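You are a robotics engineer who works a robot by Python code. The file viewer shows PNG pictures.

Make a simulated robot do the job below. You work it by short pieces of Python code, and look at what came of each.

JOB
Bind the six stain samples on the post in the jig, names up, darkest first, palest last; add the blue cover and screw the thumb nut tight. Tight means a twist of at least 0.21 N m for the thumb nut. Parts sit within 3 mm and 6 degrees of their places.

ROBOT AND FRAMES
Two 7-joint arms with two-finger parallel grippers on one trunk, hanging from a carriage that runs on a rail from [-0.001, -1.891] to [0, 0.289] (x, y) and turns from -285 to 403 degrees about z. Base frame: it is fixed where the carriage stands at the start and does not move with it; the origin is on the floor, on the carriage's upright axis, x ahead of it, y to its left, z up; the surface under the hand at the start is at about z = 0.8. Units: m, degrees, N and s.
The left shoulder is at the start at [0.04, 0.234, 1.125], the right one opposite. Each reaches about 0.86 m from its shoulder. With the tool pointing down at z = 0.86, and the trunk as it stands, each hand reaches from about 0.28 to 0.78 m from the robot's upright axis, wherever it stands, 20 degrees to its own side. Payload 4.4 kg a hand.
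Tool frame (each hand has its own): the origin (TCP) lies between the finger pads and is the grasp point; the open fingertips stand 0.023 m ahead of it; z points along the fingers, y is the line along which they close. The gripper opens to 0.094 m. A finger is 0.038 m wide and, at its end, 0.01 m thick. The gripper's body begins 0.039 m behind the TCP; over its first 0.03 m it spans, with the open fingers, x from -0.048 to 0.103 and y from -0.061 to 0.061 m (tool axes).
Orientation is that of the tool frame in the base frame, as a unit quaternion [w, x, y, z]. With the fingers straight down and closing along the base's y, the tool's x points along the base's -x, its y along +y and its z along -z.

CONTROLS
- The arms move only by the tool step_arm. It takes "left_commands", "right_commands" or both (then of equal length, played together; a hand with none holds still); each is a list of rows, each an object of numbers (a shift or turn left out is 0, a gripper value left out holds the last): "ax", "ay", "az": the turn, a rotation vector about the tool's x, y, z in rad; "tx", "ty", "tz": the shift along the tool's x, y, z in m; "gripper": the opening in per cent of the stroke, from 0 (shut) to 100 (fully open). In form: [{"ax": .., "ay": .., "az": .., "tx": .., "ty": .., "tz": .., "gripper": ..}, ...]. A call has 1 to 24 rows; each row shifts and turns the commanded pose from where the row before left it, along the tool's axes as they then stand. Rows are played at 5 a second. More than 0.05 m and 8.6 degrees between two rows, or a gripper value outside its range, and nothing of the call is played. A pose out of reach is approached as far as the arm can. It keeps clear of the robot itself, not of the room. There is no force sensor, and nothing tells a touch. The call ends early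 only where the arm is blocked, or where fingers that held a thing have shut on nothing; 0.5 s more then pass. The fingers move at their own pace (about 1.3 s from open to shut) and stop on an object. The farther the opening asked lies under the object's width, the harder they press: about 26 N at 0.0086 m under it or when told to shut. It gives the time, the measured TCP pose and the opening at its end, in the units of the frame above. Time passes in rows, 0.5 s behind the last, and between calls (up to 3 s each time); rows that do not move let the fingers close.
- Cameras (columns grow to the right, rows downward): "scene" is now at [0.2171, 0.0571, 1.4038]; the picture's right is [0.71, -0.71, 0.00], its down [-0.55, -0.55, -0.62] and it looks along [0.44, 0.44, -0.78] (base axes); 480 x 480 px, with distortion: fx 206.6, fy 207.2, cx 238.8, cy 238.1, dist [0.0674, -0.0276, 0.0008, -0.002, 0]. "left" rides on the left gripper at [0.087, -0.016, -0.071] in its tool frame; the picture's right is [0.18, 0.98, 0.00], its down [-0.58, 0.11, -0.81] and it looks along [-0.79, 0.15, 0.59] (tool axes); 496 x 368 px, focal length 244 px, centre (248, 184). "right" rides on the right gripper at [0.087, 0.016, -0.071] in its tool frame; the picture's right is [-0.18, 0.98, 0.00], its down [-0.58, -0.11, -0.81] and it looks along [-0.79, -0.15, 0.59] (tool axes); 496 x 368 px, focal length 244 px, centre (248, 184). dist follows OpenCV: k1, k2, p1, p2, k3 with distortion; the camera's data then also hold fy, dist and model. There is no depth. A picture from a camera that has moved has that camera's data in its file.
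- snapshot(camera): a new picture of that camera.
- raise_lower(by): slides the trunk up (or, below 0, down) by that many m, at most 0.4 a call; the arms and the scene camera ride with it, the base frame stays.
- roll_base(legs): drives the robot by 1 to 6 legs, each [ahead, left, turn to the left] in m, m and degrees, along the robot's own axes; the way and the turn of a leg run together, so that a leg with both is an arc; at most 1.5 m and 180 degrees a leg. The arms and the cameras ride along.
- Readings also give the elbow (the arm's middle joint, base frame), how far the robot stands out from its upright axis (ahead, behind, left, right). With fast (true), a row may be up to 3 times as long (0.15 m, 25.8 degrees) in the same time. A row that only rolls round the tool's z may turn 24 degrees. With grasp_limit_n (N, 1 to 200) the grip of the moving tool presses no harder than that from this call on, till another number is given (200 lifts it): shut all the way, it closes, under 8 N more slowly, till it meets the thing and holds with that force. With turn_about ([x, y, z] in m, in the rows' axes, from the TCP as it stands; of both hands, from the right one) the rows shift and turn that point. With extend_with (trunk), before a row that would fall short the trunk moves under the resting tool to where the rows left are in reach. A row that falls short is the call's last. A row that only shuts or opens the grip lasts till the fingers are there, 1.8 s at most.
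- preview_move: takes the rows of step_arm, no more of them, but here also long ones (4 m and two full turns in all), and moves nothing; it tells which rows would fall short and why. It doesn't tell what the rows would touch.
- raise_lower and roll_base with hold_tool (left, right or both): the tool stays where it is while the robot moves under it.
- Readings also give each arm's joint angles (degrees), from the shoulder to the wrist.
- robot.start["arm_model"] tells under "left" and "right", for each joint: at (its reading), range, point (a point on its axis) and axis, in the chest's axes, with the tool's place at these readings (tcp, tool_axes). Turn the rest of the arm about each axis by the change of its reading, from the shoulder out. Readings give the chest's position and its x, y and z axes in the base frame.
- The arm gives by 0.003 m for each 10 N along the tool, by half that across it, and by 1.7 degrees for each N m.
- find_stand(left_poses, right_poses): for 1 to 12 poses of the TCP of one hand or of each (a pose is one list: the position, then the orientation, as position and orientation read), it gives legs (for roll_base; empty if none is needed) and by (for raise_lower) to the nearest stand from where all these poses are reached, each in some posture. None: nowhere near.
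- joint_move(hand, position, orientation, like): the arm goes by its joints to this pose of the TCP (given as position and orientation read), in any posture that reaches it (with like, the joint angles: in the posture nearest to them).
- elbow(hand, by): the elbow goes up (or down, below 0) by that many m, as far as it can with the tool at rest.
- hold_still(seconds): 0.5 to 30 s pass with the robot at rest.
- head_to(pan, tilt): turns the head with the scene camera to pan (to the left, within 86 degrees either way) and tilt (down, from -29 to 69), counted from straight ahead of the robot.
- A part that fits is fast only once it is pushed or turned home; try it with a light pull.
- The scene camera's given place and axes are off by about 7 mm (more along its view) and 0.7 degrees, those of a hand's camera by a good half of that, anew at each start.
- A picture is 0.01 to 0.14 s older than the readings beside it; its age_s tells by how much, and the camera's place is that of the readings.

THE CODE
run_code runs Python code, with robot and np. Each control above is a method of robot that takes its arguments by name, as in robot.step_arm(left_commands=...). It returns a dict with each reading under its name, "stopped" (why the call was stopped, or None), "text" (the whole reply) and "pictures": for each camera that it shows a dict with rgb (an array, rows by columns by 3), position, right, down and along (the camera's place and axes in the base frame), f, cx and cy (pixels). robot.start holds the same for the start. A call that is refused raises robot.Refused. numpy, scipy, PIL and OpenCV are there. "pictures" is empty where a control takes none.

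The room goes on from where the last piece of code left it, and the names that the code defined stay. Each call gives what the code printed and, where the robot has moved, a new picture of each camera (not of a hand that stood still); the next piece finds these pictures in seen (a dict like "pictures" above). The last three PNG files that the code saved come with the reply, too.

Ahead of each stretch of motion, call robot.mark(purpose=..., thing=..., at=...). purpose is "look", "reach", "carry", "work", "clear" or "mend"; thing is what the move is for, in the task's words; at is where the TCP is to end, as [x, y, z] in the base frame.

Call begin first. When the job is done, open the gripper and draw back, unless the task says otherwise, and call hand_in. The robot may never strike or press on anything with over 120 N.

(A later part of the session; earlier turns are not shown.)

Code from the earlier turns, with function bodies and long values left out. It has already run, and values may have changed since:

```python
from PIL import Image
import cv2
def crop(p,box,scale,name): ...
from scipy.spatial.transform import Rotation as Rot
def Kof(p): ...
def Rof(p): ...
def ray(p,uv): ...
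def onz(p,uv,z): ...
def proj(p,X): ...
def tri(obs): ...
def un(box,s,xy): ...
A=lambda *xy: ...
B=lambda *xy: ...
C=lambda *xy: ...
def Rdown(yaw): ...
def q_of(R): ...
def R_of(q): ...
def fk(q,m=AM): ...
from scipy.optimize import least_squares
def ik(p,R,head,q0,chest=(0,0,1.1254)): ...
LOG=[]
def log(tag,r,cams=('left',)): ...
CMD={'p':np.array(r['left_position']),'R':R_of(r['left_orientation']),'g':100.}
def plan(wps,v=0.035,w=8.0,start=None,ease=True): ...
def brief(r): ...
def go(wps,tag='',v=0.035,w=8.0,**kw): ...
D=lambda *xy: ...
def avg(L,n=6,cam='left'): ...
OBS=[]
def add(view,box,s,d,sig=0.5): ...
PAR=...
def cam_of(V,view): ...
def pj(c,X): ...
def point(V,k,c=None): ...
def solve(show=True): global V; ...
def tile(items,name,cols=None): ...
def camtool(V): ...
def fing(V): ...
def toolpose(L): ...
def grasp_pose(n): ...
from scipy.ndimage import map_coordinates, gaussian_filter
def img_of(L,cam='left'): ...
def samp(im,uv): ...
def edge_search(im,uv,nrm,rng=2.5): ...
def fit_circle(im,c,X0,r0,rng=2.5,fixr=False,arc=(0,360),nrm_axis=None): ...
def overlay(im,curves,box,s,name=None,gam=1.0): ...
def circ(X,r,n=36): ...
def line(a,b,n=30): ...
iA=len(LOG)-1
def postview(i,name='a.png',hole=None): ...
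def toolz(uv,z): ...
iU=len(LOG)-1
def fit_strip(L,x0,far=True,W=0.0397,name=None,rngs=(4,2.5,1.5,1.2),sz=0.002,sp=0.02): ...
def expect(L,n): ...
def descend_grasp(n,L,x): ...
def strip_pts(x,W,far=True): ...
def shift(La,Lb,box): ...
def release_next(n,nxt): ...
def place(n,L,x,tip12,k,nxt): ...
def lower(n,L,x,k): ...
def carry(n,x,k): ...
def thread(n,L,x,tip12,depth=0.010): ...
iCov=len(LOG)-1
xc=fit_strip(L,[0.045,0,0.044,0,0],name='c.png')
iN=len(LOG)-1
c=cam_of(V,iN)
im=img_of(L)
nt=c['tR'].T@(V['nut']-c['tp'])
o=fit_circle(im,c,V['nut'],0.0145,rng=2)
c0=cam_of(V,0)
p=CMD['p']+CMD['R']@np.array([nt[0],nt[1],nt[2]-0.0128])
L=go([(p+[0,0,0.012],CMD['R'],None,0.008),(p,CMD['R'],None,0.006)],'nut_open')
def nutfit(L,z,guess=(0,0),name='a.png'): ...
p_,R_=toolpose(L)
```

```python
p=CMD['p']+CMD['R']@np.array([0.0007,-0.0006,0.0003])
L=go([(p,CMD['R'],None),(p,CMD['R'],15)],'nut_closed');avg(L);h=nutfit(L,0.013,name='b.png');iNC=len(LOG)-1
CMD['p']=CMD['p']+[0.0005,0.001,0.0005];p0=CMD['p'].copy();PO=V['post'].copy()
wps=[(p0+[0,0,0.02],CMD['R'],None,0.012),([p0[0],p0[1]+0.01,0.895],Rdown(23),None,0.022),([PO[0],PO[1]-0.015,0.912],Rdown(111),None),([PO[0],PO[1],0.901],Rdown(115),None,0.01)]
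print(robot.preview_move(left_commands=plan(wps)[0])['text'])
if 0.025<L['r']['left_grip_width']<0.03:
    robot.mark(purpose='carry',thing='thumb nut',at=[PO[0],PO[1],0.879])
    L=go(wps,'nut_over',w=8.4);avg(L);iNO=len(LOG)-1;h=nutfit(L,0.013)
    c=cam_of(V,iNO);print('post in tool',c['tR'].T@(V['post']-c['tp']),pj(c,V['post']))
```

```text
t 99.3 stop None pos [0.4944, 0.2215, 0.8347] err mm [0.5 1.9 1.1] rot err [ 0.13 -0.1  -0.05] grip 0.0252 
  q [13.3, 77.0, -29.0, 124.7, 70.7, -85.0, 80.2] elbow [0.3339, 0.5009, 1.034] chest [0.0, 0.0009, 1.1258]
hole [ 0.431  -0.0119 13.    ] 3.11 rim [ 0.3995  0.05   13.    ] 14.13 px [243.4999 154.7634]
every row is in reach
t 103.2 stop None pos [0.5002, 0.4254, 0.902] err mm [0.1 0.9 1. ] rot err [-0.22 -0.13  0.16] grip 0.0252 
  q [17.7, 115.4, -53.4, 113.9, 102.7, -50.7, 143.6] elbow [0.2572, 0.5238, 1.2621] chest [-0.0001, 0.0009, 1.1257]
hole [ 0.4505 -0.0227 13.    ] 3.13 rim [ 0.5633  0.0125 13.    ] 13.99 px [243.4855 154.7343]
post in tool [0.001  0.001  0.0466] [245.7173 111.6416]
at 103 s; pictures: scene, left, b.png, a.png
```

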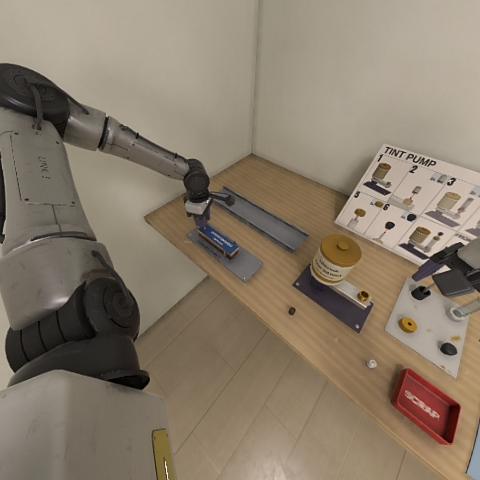

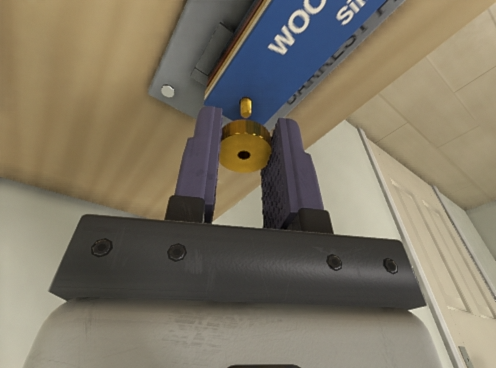

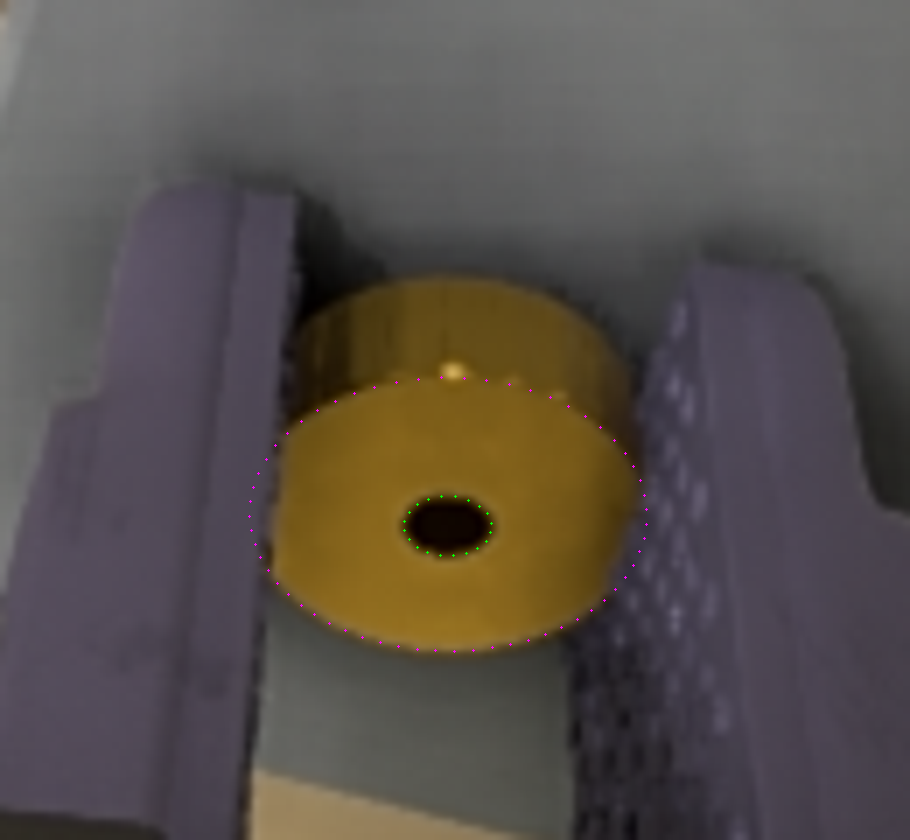

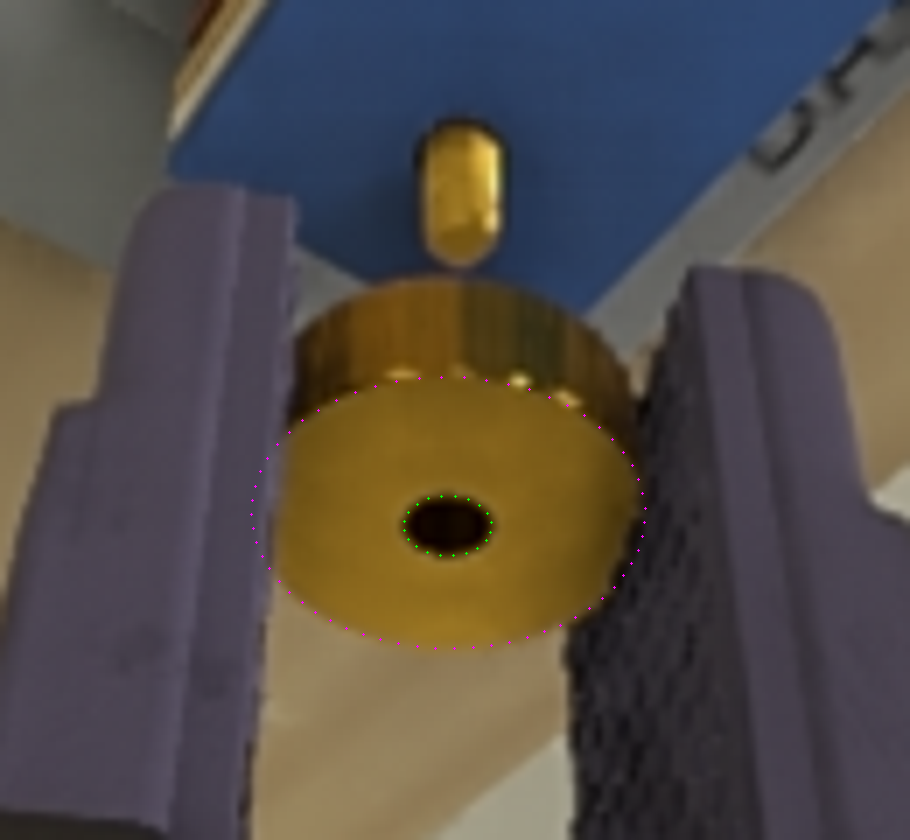

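```python
tile([(L['pics']['left'],(230,90,262,122),20)],'a.png')
add(iNO,(180,80),7,{'post':(461,242)},0.3)
OBS.append((iNC-1,'nut',np.array([242.2,153.72]),0.25))
PAR['bolt2']=([0.539,0.47,0.809],1);add(0,(240,90),10,{'bolt2':(1084-600,438)});OBS.append((iNO,'bolt2',np.array([167.8,91.5]),0.6))
# tie points on the cover lettering, found by matching top views
def topview(i,z,cx,cy,half=0.05,res=0.0002,c=None):
    c=c or cam_of(V,i);g=np.arange(-half,half,res);X,Y=np.meshgrid(cx+g,cy-g)
    uv=pj(c,np.dstack([X,Y,0*X+z])).astype(np.float32)
    return cv2.remap(img_of(LOG[i]),uv[...,0],uv[...,1],cv2.INTER_CUBIC)
ta=topview(iCov,0.8455,0.5,0.395);tb=topview(iNO,0.8455,0.5,0.395)
Image.fromarray(np.clip(np.hstack([ta,tb]),0,255).astype(np.uint8)).save('b.png')
SD=solve(False);print({k:(V[k],SD[k]) for k in ('dr','dt','f','post','nut','v%d'%iNO)})
c=cam_of(V,iNO);print('post in tool',c['tR'].T@(V['post']-c['tp']),c['tp'])
c=cam_of(V,iNC-1);print('nut in tool (before closing)',c['tR'].T@(V['nut']-c['tp']))
```

```text
rms 0.5197841516392461
  out (11, 'gc') [-2.136  -0.6958]
{'dr': (array([-0.0047,  0.    , -0.0035]), array([0.0011, 0.0014, 0.0013])), 'dt': (array([ 0.0025,  0.0006, -0.0001]), array([0.0004, 0.0002, 0.0006])), 'f': (array([242.9952]), array([0.5517])), 'post': (array([0.5   , 0.425 , 0.8555]), array([0.0002, 0.0002, 0.0006])), 'nut': (array([0.4943, 0.2207, 0.8215]), array([0.0004, 0.0003, 0.0007])), 'v51': (array([ 0.0002, -0.0003, -0.0003, -0.0002, -0.0001, -0.    ]), array([0.0003, 0.0004, 0.0004, 0.0015, 0.0015, 0.0015]))}
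post in tool [0.0001 0.001  0.0456] [0.5007 0.4258 0.9011]
nut in tool (before closing) [ 0.0014 -0.0008  0.0127]
at 103 s; pictures: a.png, b.png
```

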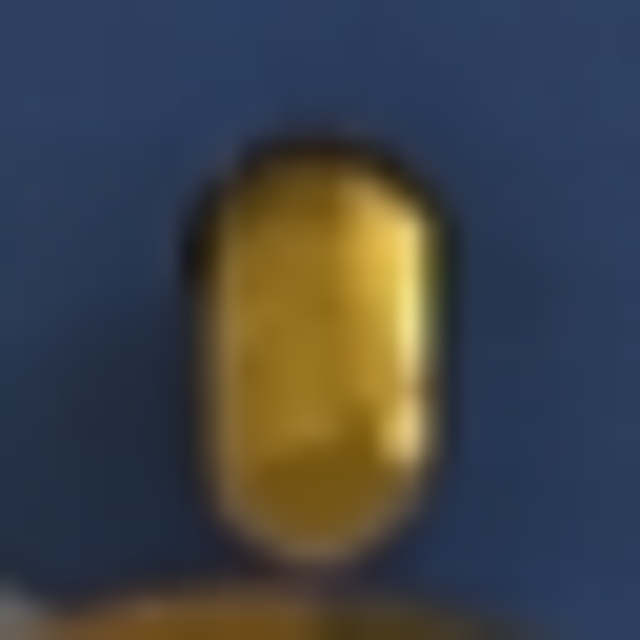

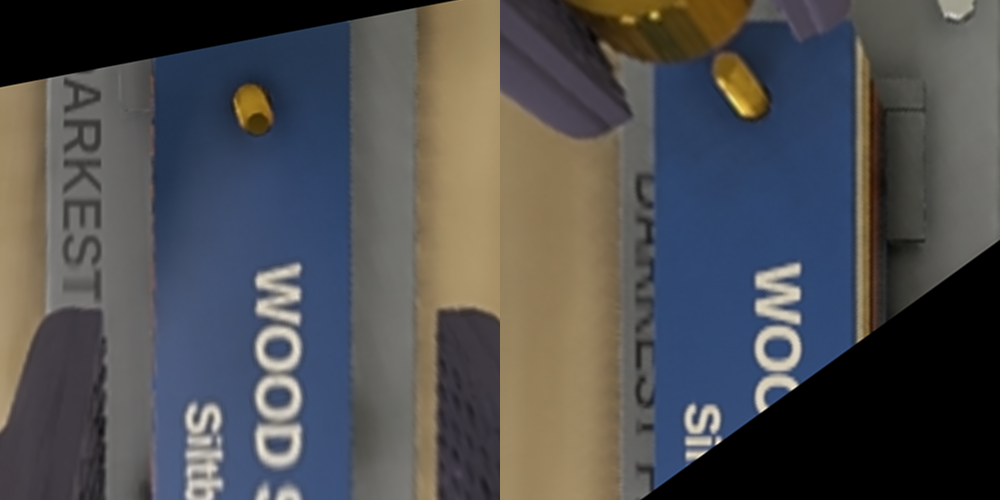

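```python
NZ=0.0125;h=toolz((243.49,154.74),NZ);print('nut',h)
c=cam_of(V,iNO);pt=c['tR'].T@(V['post']-c['tp']);CMD['p']=c['tp'].copy()
p=CMD['p']+c['tR']@np.array([0.9*(pt[0]-h[0]),0.9*(pt[1]-h[1]),0.0158])
L=go([(p,CMD['R'],None,0.005)],'nut_near');avg(L)
ZC=0.8455
g=np.arange(-0.06,0.06,0.0002);TX,TY=np.meshgrid(0.5+g,0.38-g)
TEX=topview(iCov,ZC,0.5,0.38,half=0.06)[...,0]
TM=(np.abs(TX-0.5)<0.016)&(TY<0.397)&(TY>0.325);TM[1::2]=False;TM[:,1::2]=False
def track(i):
    p,R=toolpose(LOG[i]);ct=camtool(V);im=gaussian_filter(img_of(LOG[i])[...,0],0.7)
    X=np.c_[TX[TM],TY[TM],0*TX[TM]+ZC];T=gaussian_filter(TEX,1.5)[TM]
    Xt=(X-p)@R;uv=pj(ct,Xt);ok=(uv[:,1]>4)&(uv[:,0]>4)&(uv[:,0]<490)&(Xt[:,0]>0.02)
    X,T=X[ok],T[ok];A=np.c_[T,T*(X[:,1]-0.38)*30,np.ones(len(T)),X[:,0]-.5,X[:,1]-.38]
    def f(e):
        Rr=Rot.from_rotvec(e[3:]).as_matrix()@R;u=pj(ct,(X-p-e[:3])@Rr);v=map_coordinates(im,[u[:,1],u[:,0]],order=1,mode='nearest')
        v=(v-v.mean())/v.std();return np.r_[(v-A@np.linalg.lstsq(A,v,rcond=None)[0])*1.5,e[:2]/0.002,e[2]/0.0005,e[3:]/0.0015]
    s=least_squares(f,np.zeros(6),x_scale=[1e-3]*3+[1e-2]*3,diff_step=None,jac=lambda e:np.array([(f(e+d)-f(e-d))/2e-5 for d in np.eye(6)*1e-5]).T)
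    p2=p+s.x[:3];R2=Rot.from_rotvec(s.x[3:]).as_matrix()@R
    print('track corr mm',(s.x[:3]*1000).round(2),np.degrees(s.x[3:]).round(2),'res',s.fun[:-6].std().round(2),len(T),'pos',p2,'post in tool',(R2.T@(V['post']-p2)*1000).round(2));return p2,R2
track(iNO);p2,R2=track(len(LOG)-1);nutfit(L,NZ);
```

```text
nut [ 0.001  -0.0001  0.0125]
t 104.4 stop None pos [0.4993, 0.4263, 0.8843] err mm [-0.3  0.3 -1. ] rot err [-0.22 -0.13  0.16] grip 0.0252 
  q [16.8, 114.0, -54.3, 113.5, 100.9, -49.2, 144.5] elbow [0.267, 0.5254, 1.2539] chest [0.0, 0.0009, 1.1257]
track corr mm [-0.32  0.37 -0.83] [ 0.02 -0.02 -0.01] res 0.13 6814 pos [0.5002 0.4264 0.9006] post in tool [ 0.99  0.8  45.11]
track corr mm [-0.45  0.47  0.06] [ 0.01 -0.03  0.01] res 0.16 7880 pos [0.4989 0.4269 0.8844] post in tool [ 2.   -0.13 28.93]
hole [ 1.0046 -0.0851 12.5   ] 3.08 rim [ 1.1228 -0.0293 12.5   ] 13.97 px [243.4824 154.7223]
at 104 s; pictures: scene, left, a.png
```

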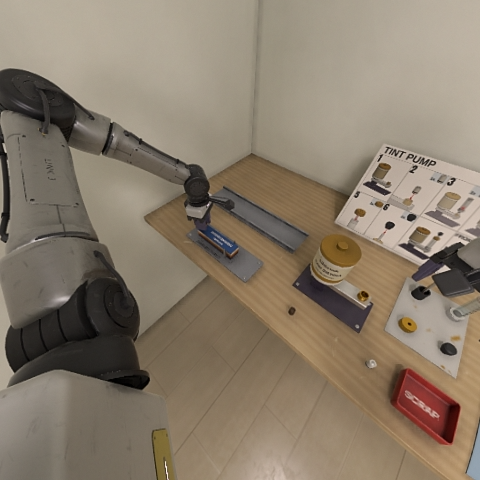

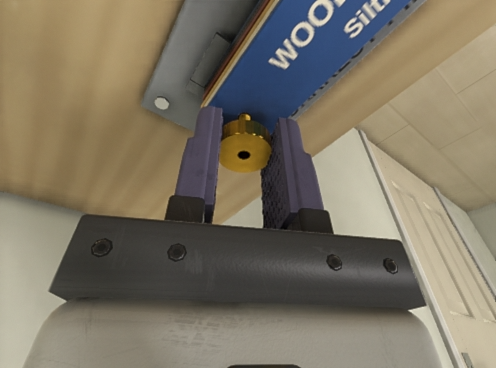

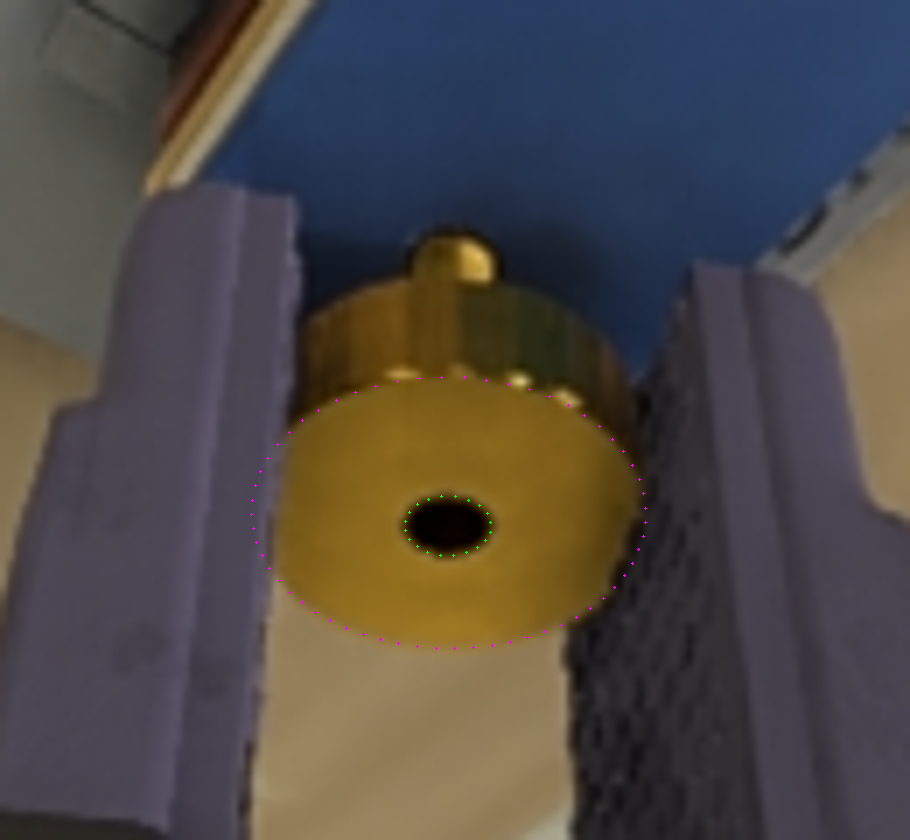

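```python
p=CMD['p']+CMD['R']@np.array([0.0004,0.0001,0])
L=go([(p+[0,0,-0.0005],CMD['R'],None),(p+[0,0,-0.005],CMD['R'],None,0.0015)],'nut_set1');avg(L)
track(len(LOG)-1);nutfit(L,NZ);print(CMD['p'])
```

```text
t 105.5 stop None pos [0.4981, 0.4255, 0.8804] err mm [-1.6 -0.1  0.1] rot err [-0.22 -0.13  0.16] grip 0.0252 
  q [16.5, 113.5, -54.4, 113.4, 100.4, -48.8, 144.9] elbow [0.2675, 0.5247, 1.2508] chest [-0.0001, 0.0008, 1.1257]
track corr mm [ 0.53  0.59 -0.17] [-0.02 -0.02 -0.08] res 0.17 8209 pos [0.4988 0.4263 0.8797] post in tool [ 1.51 -0.53 24.26]
hole [ 0.9952 -0.0817 12.5   ] 3.08 rim [ 1.1257 -0.0157 12.5   ] 13.98 px [243.4858 154.7359]
[0.4997 0.4256 0.8803]
at 106 s; pictures: scene, left, a.png
```

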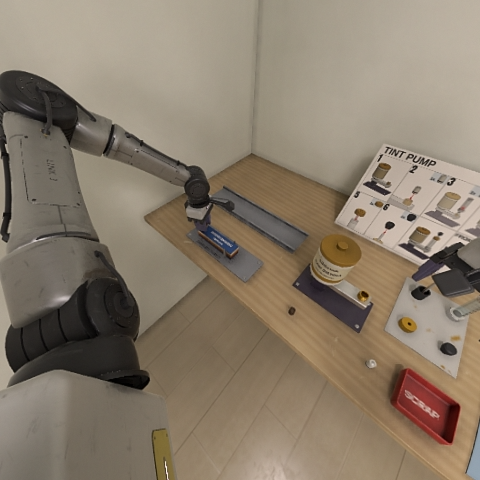

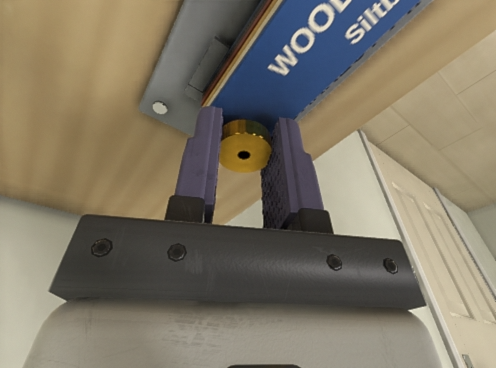

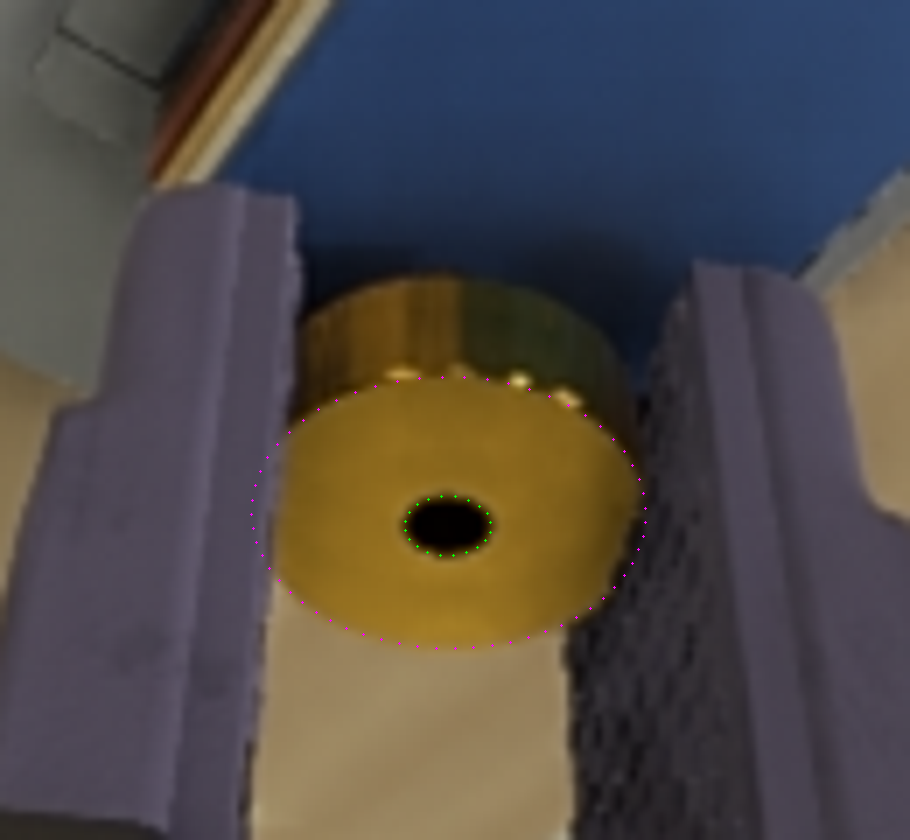

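```python
p=CMD['p']+CMD['R']@np.array([0.0,-0.0002,0])
L=go([(p+[0,0,-0.0036],CMD['R'],None,0.0013)],'nut_set2');avg(L)
track(len(LOG)-1);nutfit(L,NZ);print(CMD['p'])
```

```text
t 106.4 stop None pos [0.4994, 0.4255, 0.8768] err mm [-0.4 -0.1  0.1] rot err [-0.06 -0.1   0.07] grip 0.0254 
  q [16.2, 113.0, -54.4, 113.1, 99.8, -48.7, 145.1] elbow [0.2697, 0.5217, 1.2487] chest [-0.0001, 0.0008, 1.1257]
track corr mm [ 0.33  0.07 -0.46] [-0.   -0.04 -0.11] res 0.17 8546 pos [0.4998 0.426  0.8761] post in tool [ 0.99  0.25 20.6 ]
hole [ 1.0188 -0.0738 12.5   ] 3.09 rim [ 1.1347 -0.0191 12.5   ] 14.0 px [243.5097 154.7059]
[0.4998 0.4256 0.8767]
at 106 s; pictures: scene, left, a.png
```

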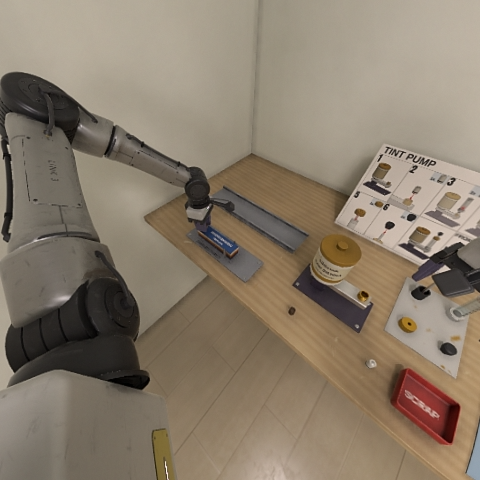

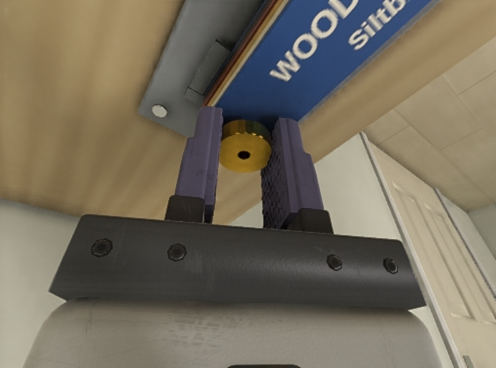

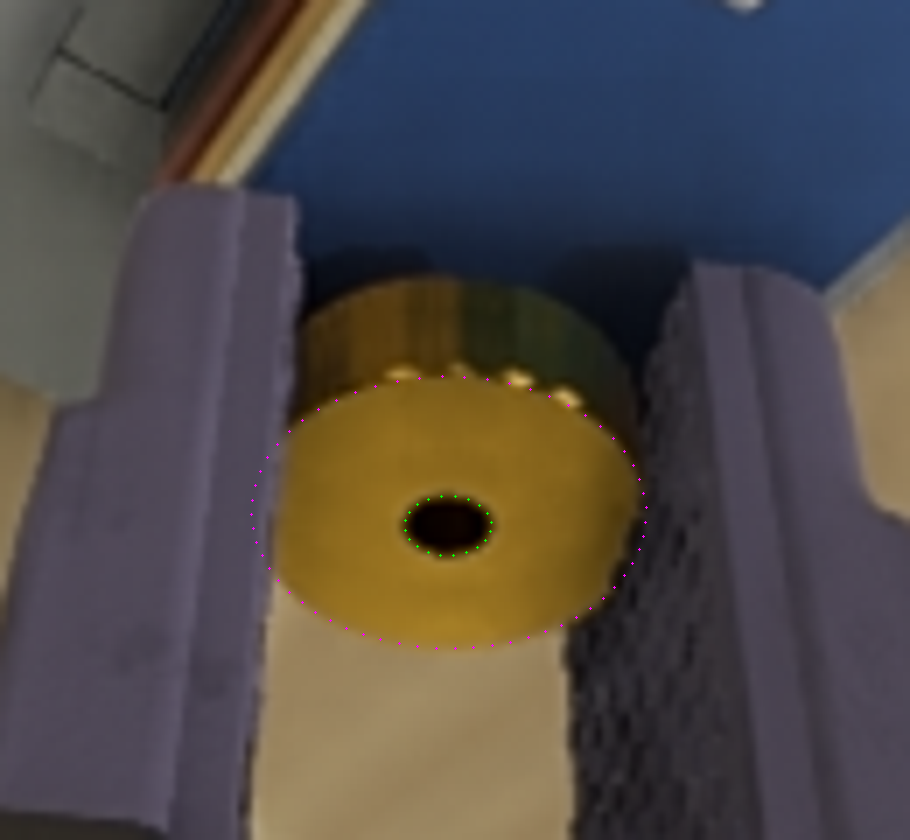

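```python
AB=np.array([0.0009,0,0.0]);TURN=0.
def screw(steps,tag,**kw):
    """steps: list of (deg, feed)"""
    global TURN
    rows=[]
    for a,f in steps:
        row=dict(az=float(np.radians(a)))
        if f: row['tz']=float(f)
        rows.append(row)
    r=robot.step_arm(left_commands=rows,turn_about=AB.tolist(),**kw)
    for a,f in steps:
        q=CMD['p']+CMD['R']@(AB+[0,0,f]);CMD['R']=CMD['R']@Rot.from_rotvec([0,0,np.radians(a)]).as_matrix();CMD['p']=q-CMD['R']@AB;TURN+=a
    print('TURN',TURN,'cmd',CMD['p']);brief(r)
    if r['stopped']: print(r['text'])
    L=log(tag,r);L['cmd']=dict(CMD);avg(L);p,R=toolpose(L)
    L['lag']=np.degrees(Rot.from_matrix(R@CMD['R'].T).as_rotvec())[2];print('  mean pose',p,'lag',round(L['lag'],2));nutfit(L,NZ);return L
robot.mark(purpose='work',thing='thumb nut',at=[0.5,0.425,0.8735])
L=screw([(0,0.0008),(8,0.0003),(8,0.0003)]+[(15,0)]*7,'screw1')
```

```text
TURN 121.0 cmd [0.5011 0.4247 0.8753]
t 108.8 stop None pos [0.4998, 0.4251, 0.8765] err mm [-1.3  0.4  1.2] rot err [-0.11  0.01  0.04] grip 0.0253 
  q [22.5, 111.1, -57.7, 113.0, 97.6, -52.2, 25.1] elbow [0.2602, 0.5323, 1.2337] chest [0.0003, 0.0012, 1.1257]
  mean pose [0.5007 0.4252 0.8756] lag 0.05
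hole [ 1.0139 -0.0589 12.5   ] 3.1 rim [ 1.1232 -0.1085 12.5   ] 14.01 px [243.5374 154.7164]
at 109 s; pictures: scene, left, a.png
```

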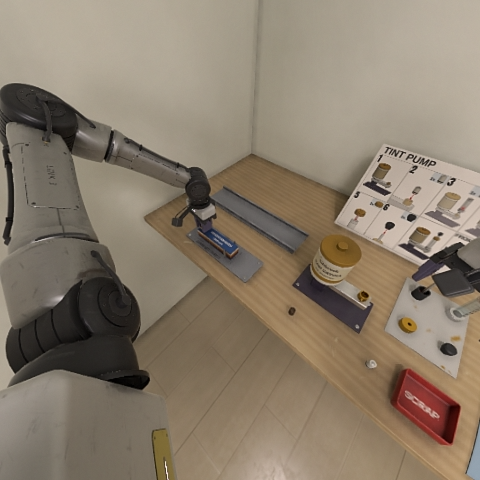

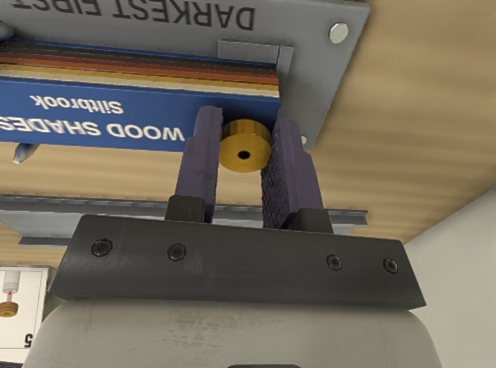

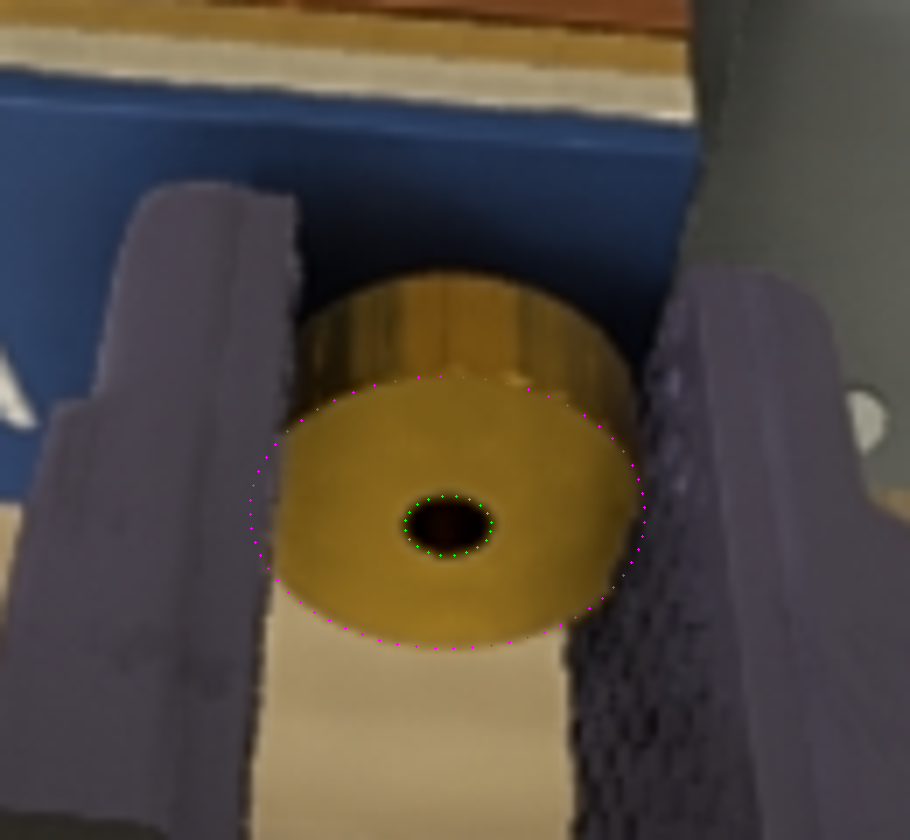

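```python
L=screw([(8,0.0005)]+[(15,0)]*3+[(8,0.0004)]+[(15,0)]*4,'screw2')
```

```text
TURN 242.0 cmd [0.4997 0.4241 0.8744]
t 111.0 stop None pos [0.4997, 0.4245, 0.8764] err mm [0.  0.4 2. ] rot err [0.1  0.05 0.08] grip 0.0253 
  q [26.5, 110.2, -60.1, 113.3, 95.9, -54.2, -95.2] elbow [0.2568, 0.5356, 1.2244] chest [0.0001, 0.001, 1.1258]
  mean pose [0.4993 0.4245 0.8757] lag 0.01
hole [ 1.0644 -0.0974 12.5   ] 3.0 rim [ 0.9593 -0.0908 12.5   ] 14.17 px [243.479  154.6384]
at 111 s; pictures: scene, left, a.png
```

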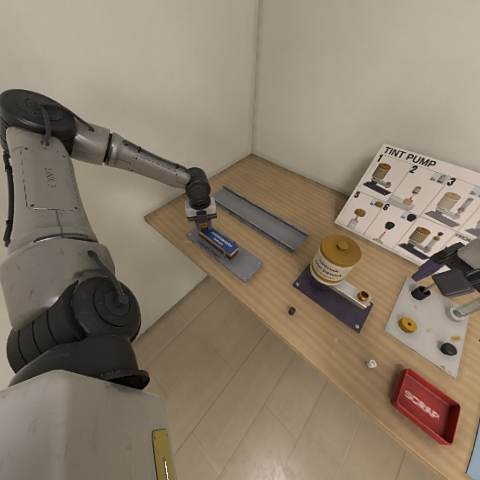

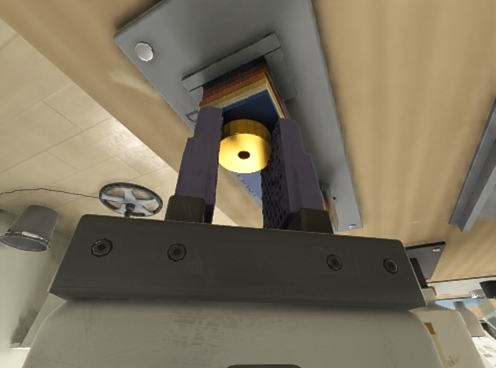

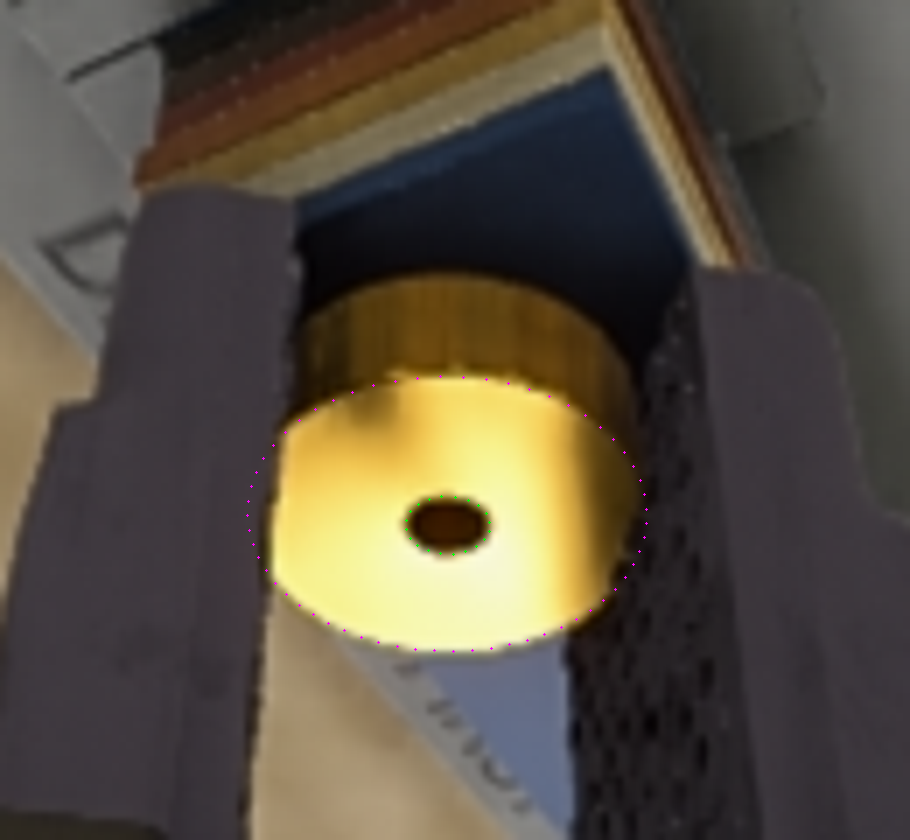

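```python
L=screw([(13,0)]*5,'screw3')
```

```text
TURN 307.0 cmd [0.4993 0.425  0.8744]
t 112.4 stop None pos [0.4994, 0.4254, 0.8754] err mm [0.1 0.4 1. ] rot err [ 0.1  -0.13 -0.06] grip 0.0253 
  q [28.2, 110.1, -61.3, 113.4, 95.4, -54.6, -160.3] elbow [0.2527, 0.5385, 1.2238] chest [0.0002, 0.001, 1.1257]
  mean pose [0.4993 0.4251 0.8757] lag -0.13
hole [ 1.0149 -0.0648 12.5   ] 3.1 rim [ 1.1144 -0.0815 12.5   ] 14.0 px [243.526  154.7135]
at 112 s; pictures: scene, left, a.png
```

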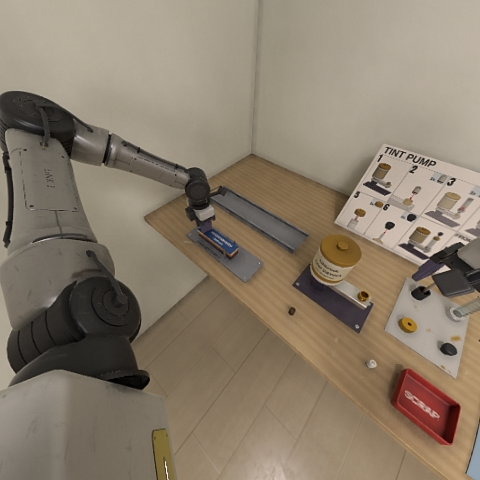

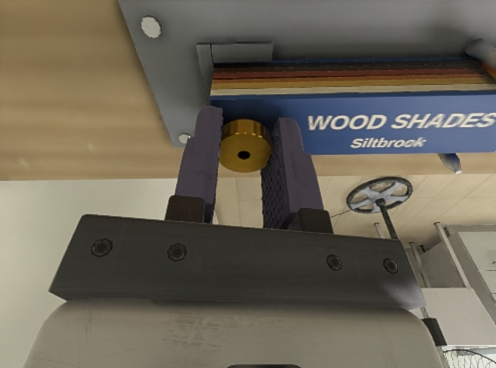

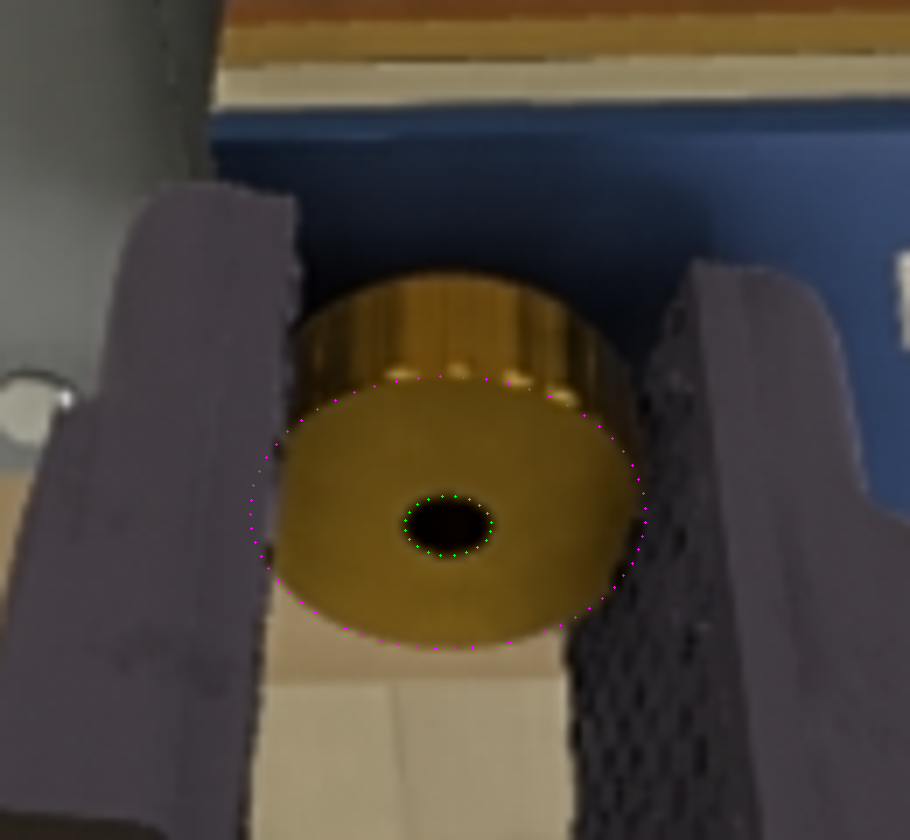

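```python
def rewind(deg,up,tag):
    n=int(np.ceil(deg/23.7));rows=[dict(tz=-up),dict(gripper=44.)]+[dict(az=float(-np.radians(deg/n)))]*n
    r=robot.step_arm(left_commands=rows,turn_about=AB.tolist())
    q=CMD['p']+CMD['R']@(AB+[0,0,-up]);CMD['R']=CMD['R']@Rot.from_rotvec([0,0,-np.radians(deg)]).as_matrix();CMD['p']=q-CMD['R']@AB
    brief(r)
    if r['stopped']: print(r['text'])
    L=log(tag,r);L['cmd']=dict(CMD);avg(L);return L
robot.mark(purpose='work',thing='thumb nut',at=[0.5,0.425,0.875])
L=rewind(307,0.0008,'rewind1');p2,R2=track(len(LOG)-1);h=nutfit(L,NZ)
```

```text
t 116.3 stop None pos [0.4988, 0.4249, 0.8752] err mm [-1.  -0.7 -0. ] rot err [-0.06 -0.1   0.16] grip 0.0412 
  q [15.4, 113.0, -54.1, 113.1, 99.8, -48.2, 145.4] elbow [0.2728, 0.5236, 1.2485] chest [0.0002, 0.0001, 1.1258]
track corr mm [ 0.55  1.02 -0.52] [ 0.02 -0.06  0.07] res 0.18 8770 pos [0.4996 0.4261 0.8749] post in tool [ 1.16  0.17 19.37]
hole [ 0.7742 -0.1503 12.5   ] 3.12 rim [ 0.9233 -0.156  12.5   ] 14.06 px [243.2731 155.0164]
at 116 s; pictures: scene, left, a.png
```

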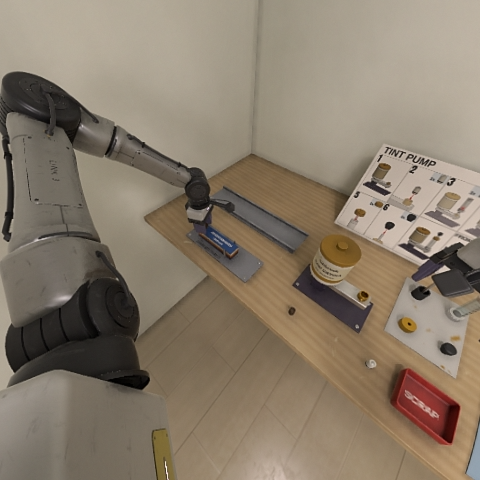

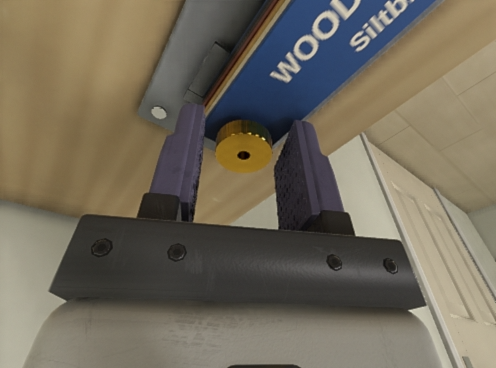

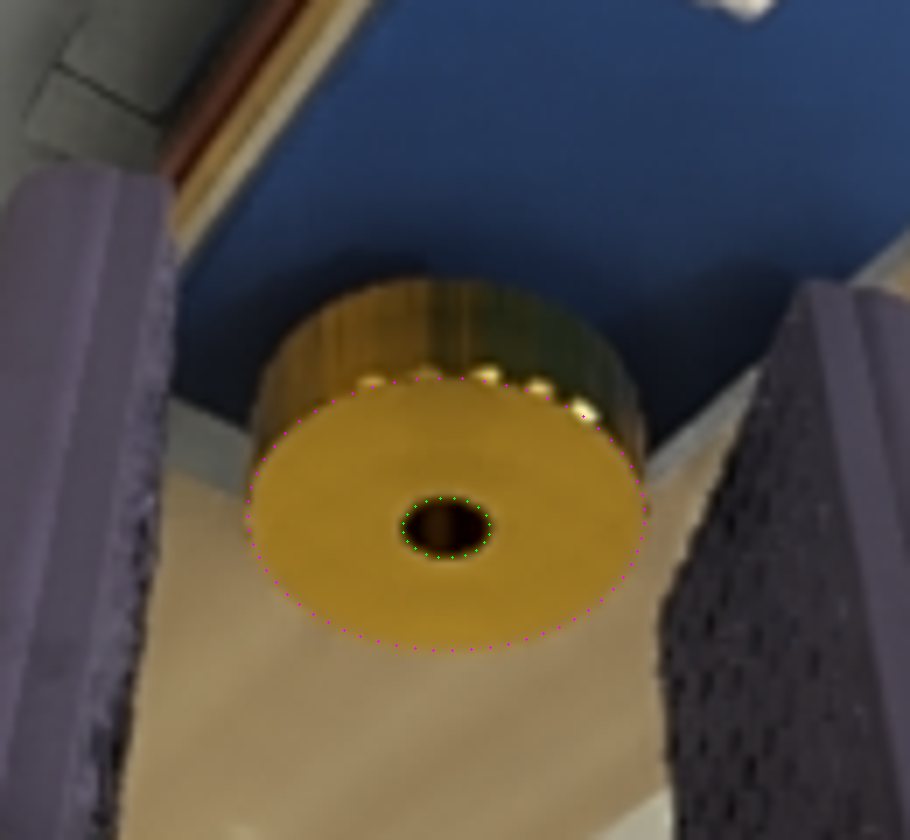

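```python
def knurl(L):
    ct=camtool(V);h=fit_circle(img_of(L),ct,[0.001,0,NZ],0.00313,rng=3)[0]
    an=np.radians(np.arange(-45,45,0.5));o=[]
    for dz in np.arange(-0.001,0.0105,0.00015):
        o.append(samp(img_of(L),pj(ct,h+np.c_[0.0141*np.cos(an),0.0141*np.sin(an),0*an+dz])))
    return np.clip(np.array(o)*1.3,0,255).astype(np.uint8)
def knurls(Ls,name='b.png'):
    a=np.vstack([knurl(l) for l in Ls]);Image.fromarray(a).resize((a.shape[1]*4,a.shape[0]*2),Image.BICUBIC).save(name)
L=go([(CMD['p'],CMD['R'],15)],'regrip1');avg(L);i0=len(LOG)-1
for st in ([(7,0.0005)]+[(18,0)]*5,[(17.3,0)]*3,[(7,0.0004)]+[(15,0)]*3,[(17.3,0)]*3,[(17.3,0)]*3):
    L=screw(st,'screw')
    if L['lag']>0.33 or L['r']['stopped']: break
knurls(LOG[i0:])
```

```text
t 117.0 stop None pos [0.4987, 0.425, 0.8752] err mm [-1.1 -0.6 -0. ] rot err [-0.06 -0.1   0.32] grip 0.0264 
  q [15.4, 113.0, -54.1, 113.1, 99.8, -48.2, 145.5] elbow [0.2693, 0.5253, 1.25] chest [0.0002, 0.0002, 1.1258]
TURN 404.0 cmd [0.5011 0.4251 0.8747]
t 118.6 stop None pos [0.5009, 0.4255, 0.875] err mm [-0.2  0.4  0.3] rot err [0.1  0.13 0.19] grip 0.0264 
  q [20.8, 111.3, -56.8, 112.9, 97.7, -51.5, 49.2] elbow [0.2644, 0.5311, 1.2344] chest [0.0003, 0.0001, 1.1259]
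  mean pose [0.5002 0.4248 0.8746] lag 0.17
hole [ 0.8495  0.0853 12.5   ] 3.14 rim [ 0.959   0.1255 12.5   ] 14.09 px [243.7638 154.9746]
TURN 455.90000000000003 cmd [0.501  0.4243 0.8747]
t 119.7 stop None pos [0.5003, 0.4238, 0.8741] err mm [-0.7 -0.5 -0.6] rot err [0.14 0.08 0.18] grip 0.0264 
  q [22.9, 110.7, -57.9, 113.0, 96.9, -52.6, -2.3] elbow [0.2627, 0.5329, 1.2293] chest [0.0002, 0.0001, 1.1259]
  mean pose [0.5008 0.4238 0.8744] lag 0.11
hole [ 0.839   0.0759 12.5   ] 3.13 rim [ 0.9432  0.1463 12.5   ] 14.11 px [243.7415 154.9863]
TURN 507.90000000000003 cmd [0.5003 0.4239 0.8743]
t 120.9 stop None pos [0.4999, 0.4234, 0.8739] err mm [-0.4 -0.5 -0.4] rot err [0.08 0.08 0.11] grip 0.0264 
  q [24.7, 110.4, -59.0, 113.2, 96.2, -53.3, -54.1] elbow [0.2628, 0.5346, 1.2254] chest [0.0002, 0.0002, 1.1258]
  mean pose [0.4995 0.4235 0.8741] lag 0.08
hole [ 0.8462  0.0814 12.5   ] 3.14 rim [ 0.8416  0.109  12.5   ] 14.21 px [243.755  154.9779]
TURN 559.8 cmd [0.4995 0.4242 0.8743]
t 121.8 stop None pos [0.4998, 0.4235, 0.875] err mm [ 0.3 -0.7  0.7] rot err [-0.07 -0.15  0.25] grip 0.0264 
  q [26.2, 110.2, -60.1, 113.2, 95.9, -53.8, -105.8] elbow [0.2588, 0.5334, 1.2266] chest [0.0002, 0.0003, 1.1259]
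  mean pose [0.4995 0.4236 0.8741] lag 0.23
hole [ 0.8637  0.0725 12.5   ] 3.09 rim [ 0.8561  0.0718 12.5   ] 14.21 px [243.7437 154.9522]
TURN 611.6999999999998 cmd [0.4993 0.425  0.8743]
t 122.8 stop None pos [0.4986, 0.4236, 0.874] err mm [-0.7 -1.4 -0.3] rot err [-0.12 -0.1   0.06] grip 0.0264 
  q [27.6, 110.0, -61.1, 113.2, 95.6, -54.2, -157.9] elbow [0.259, 0.539, 1.2244] chest [0.0001, 0.0003, 1.1258]
  mean pose [0.4987 0.4248 0.874 ] lag 0.02
hole [ 0.8401  0.0641 12.5   ] 3.16 rim [ 0.9436  0.0953 12.5   ] 14.13 px [243.7188 154.9818]
at 123 s; pictures: scene, left, a.png, b.png
```

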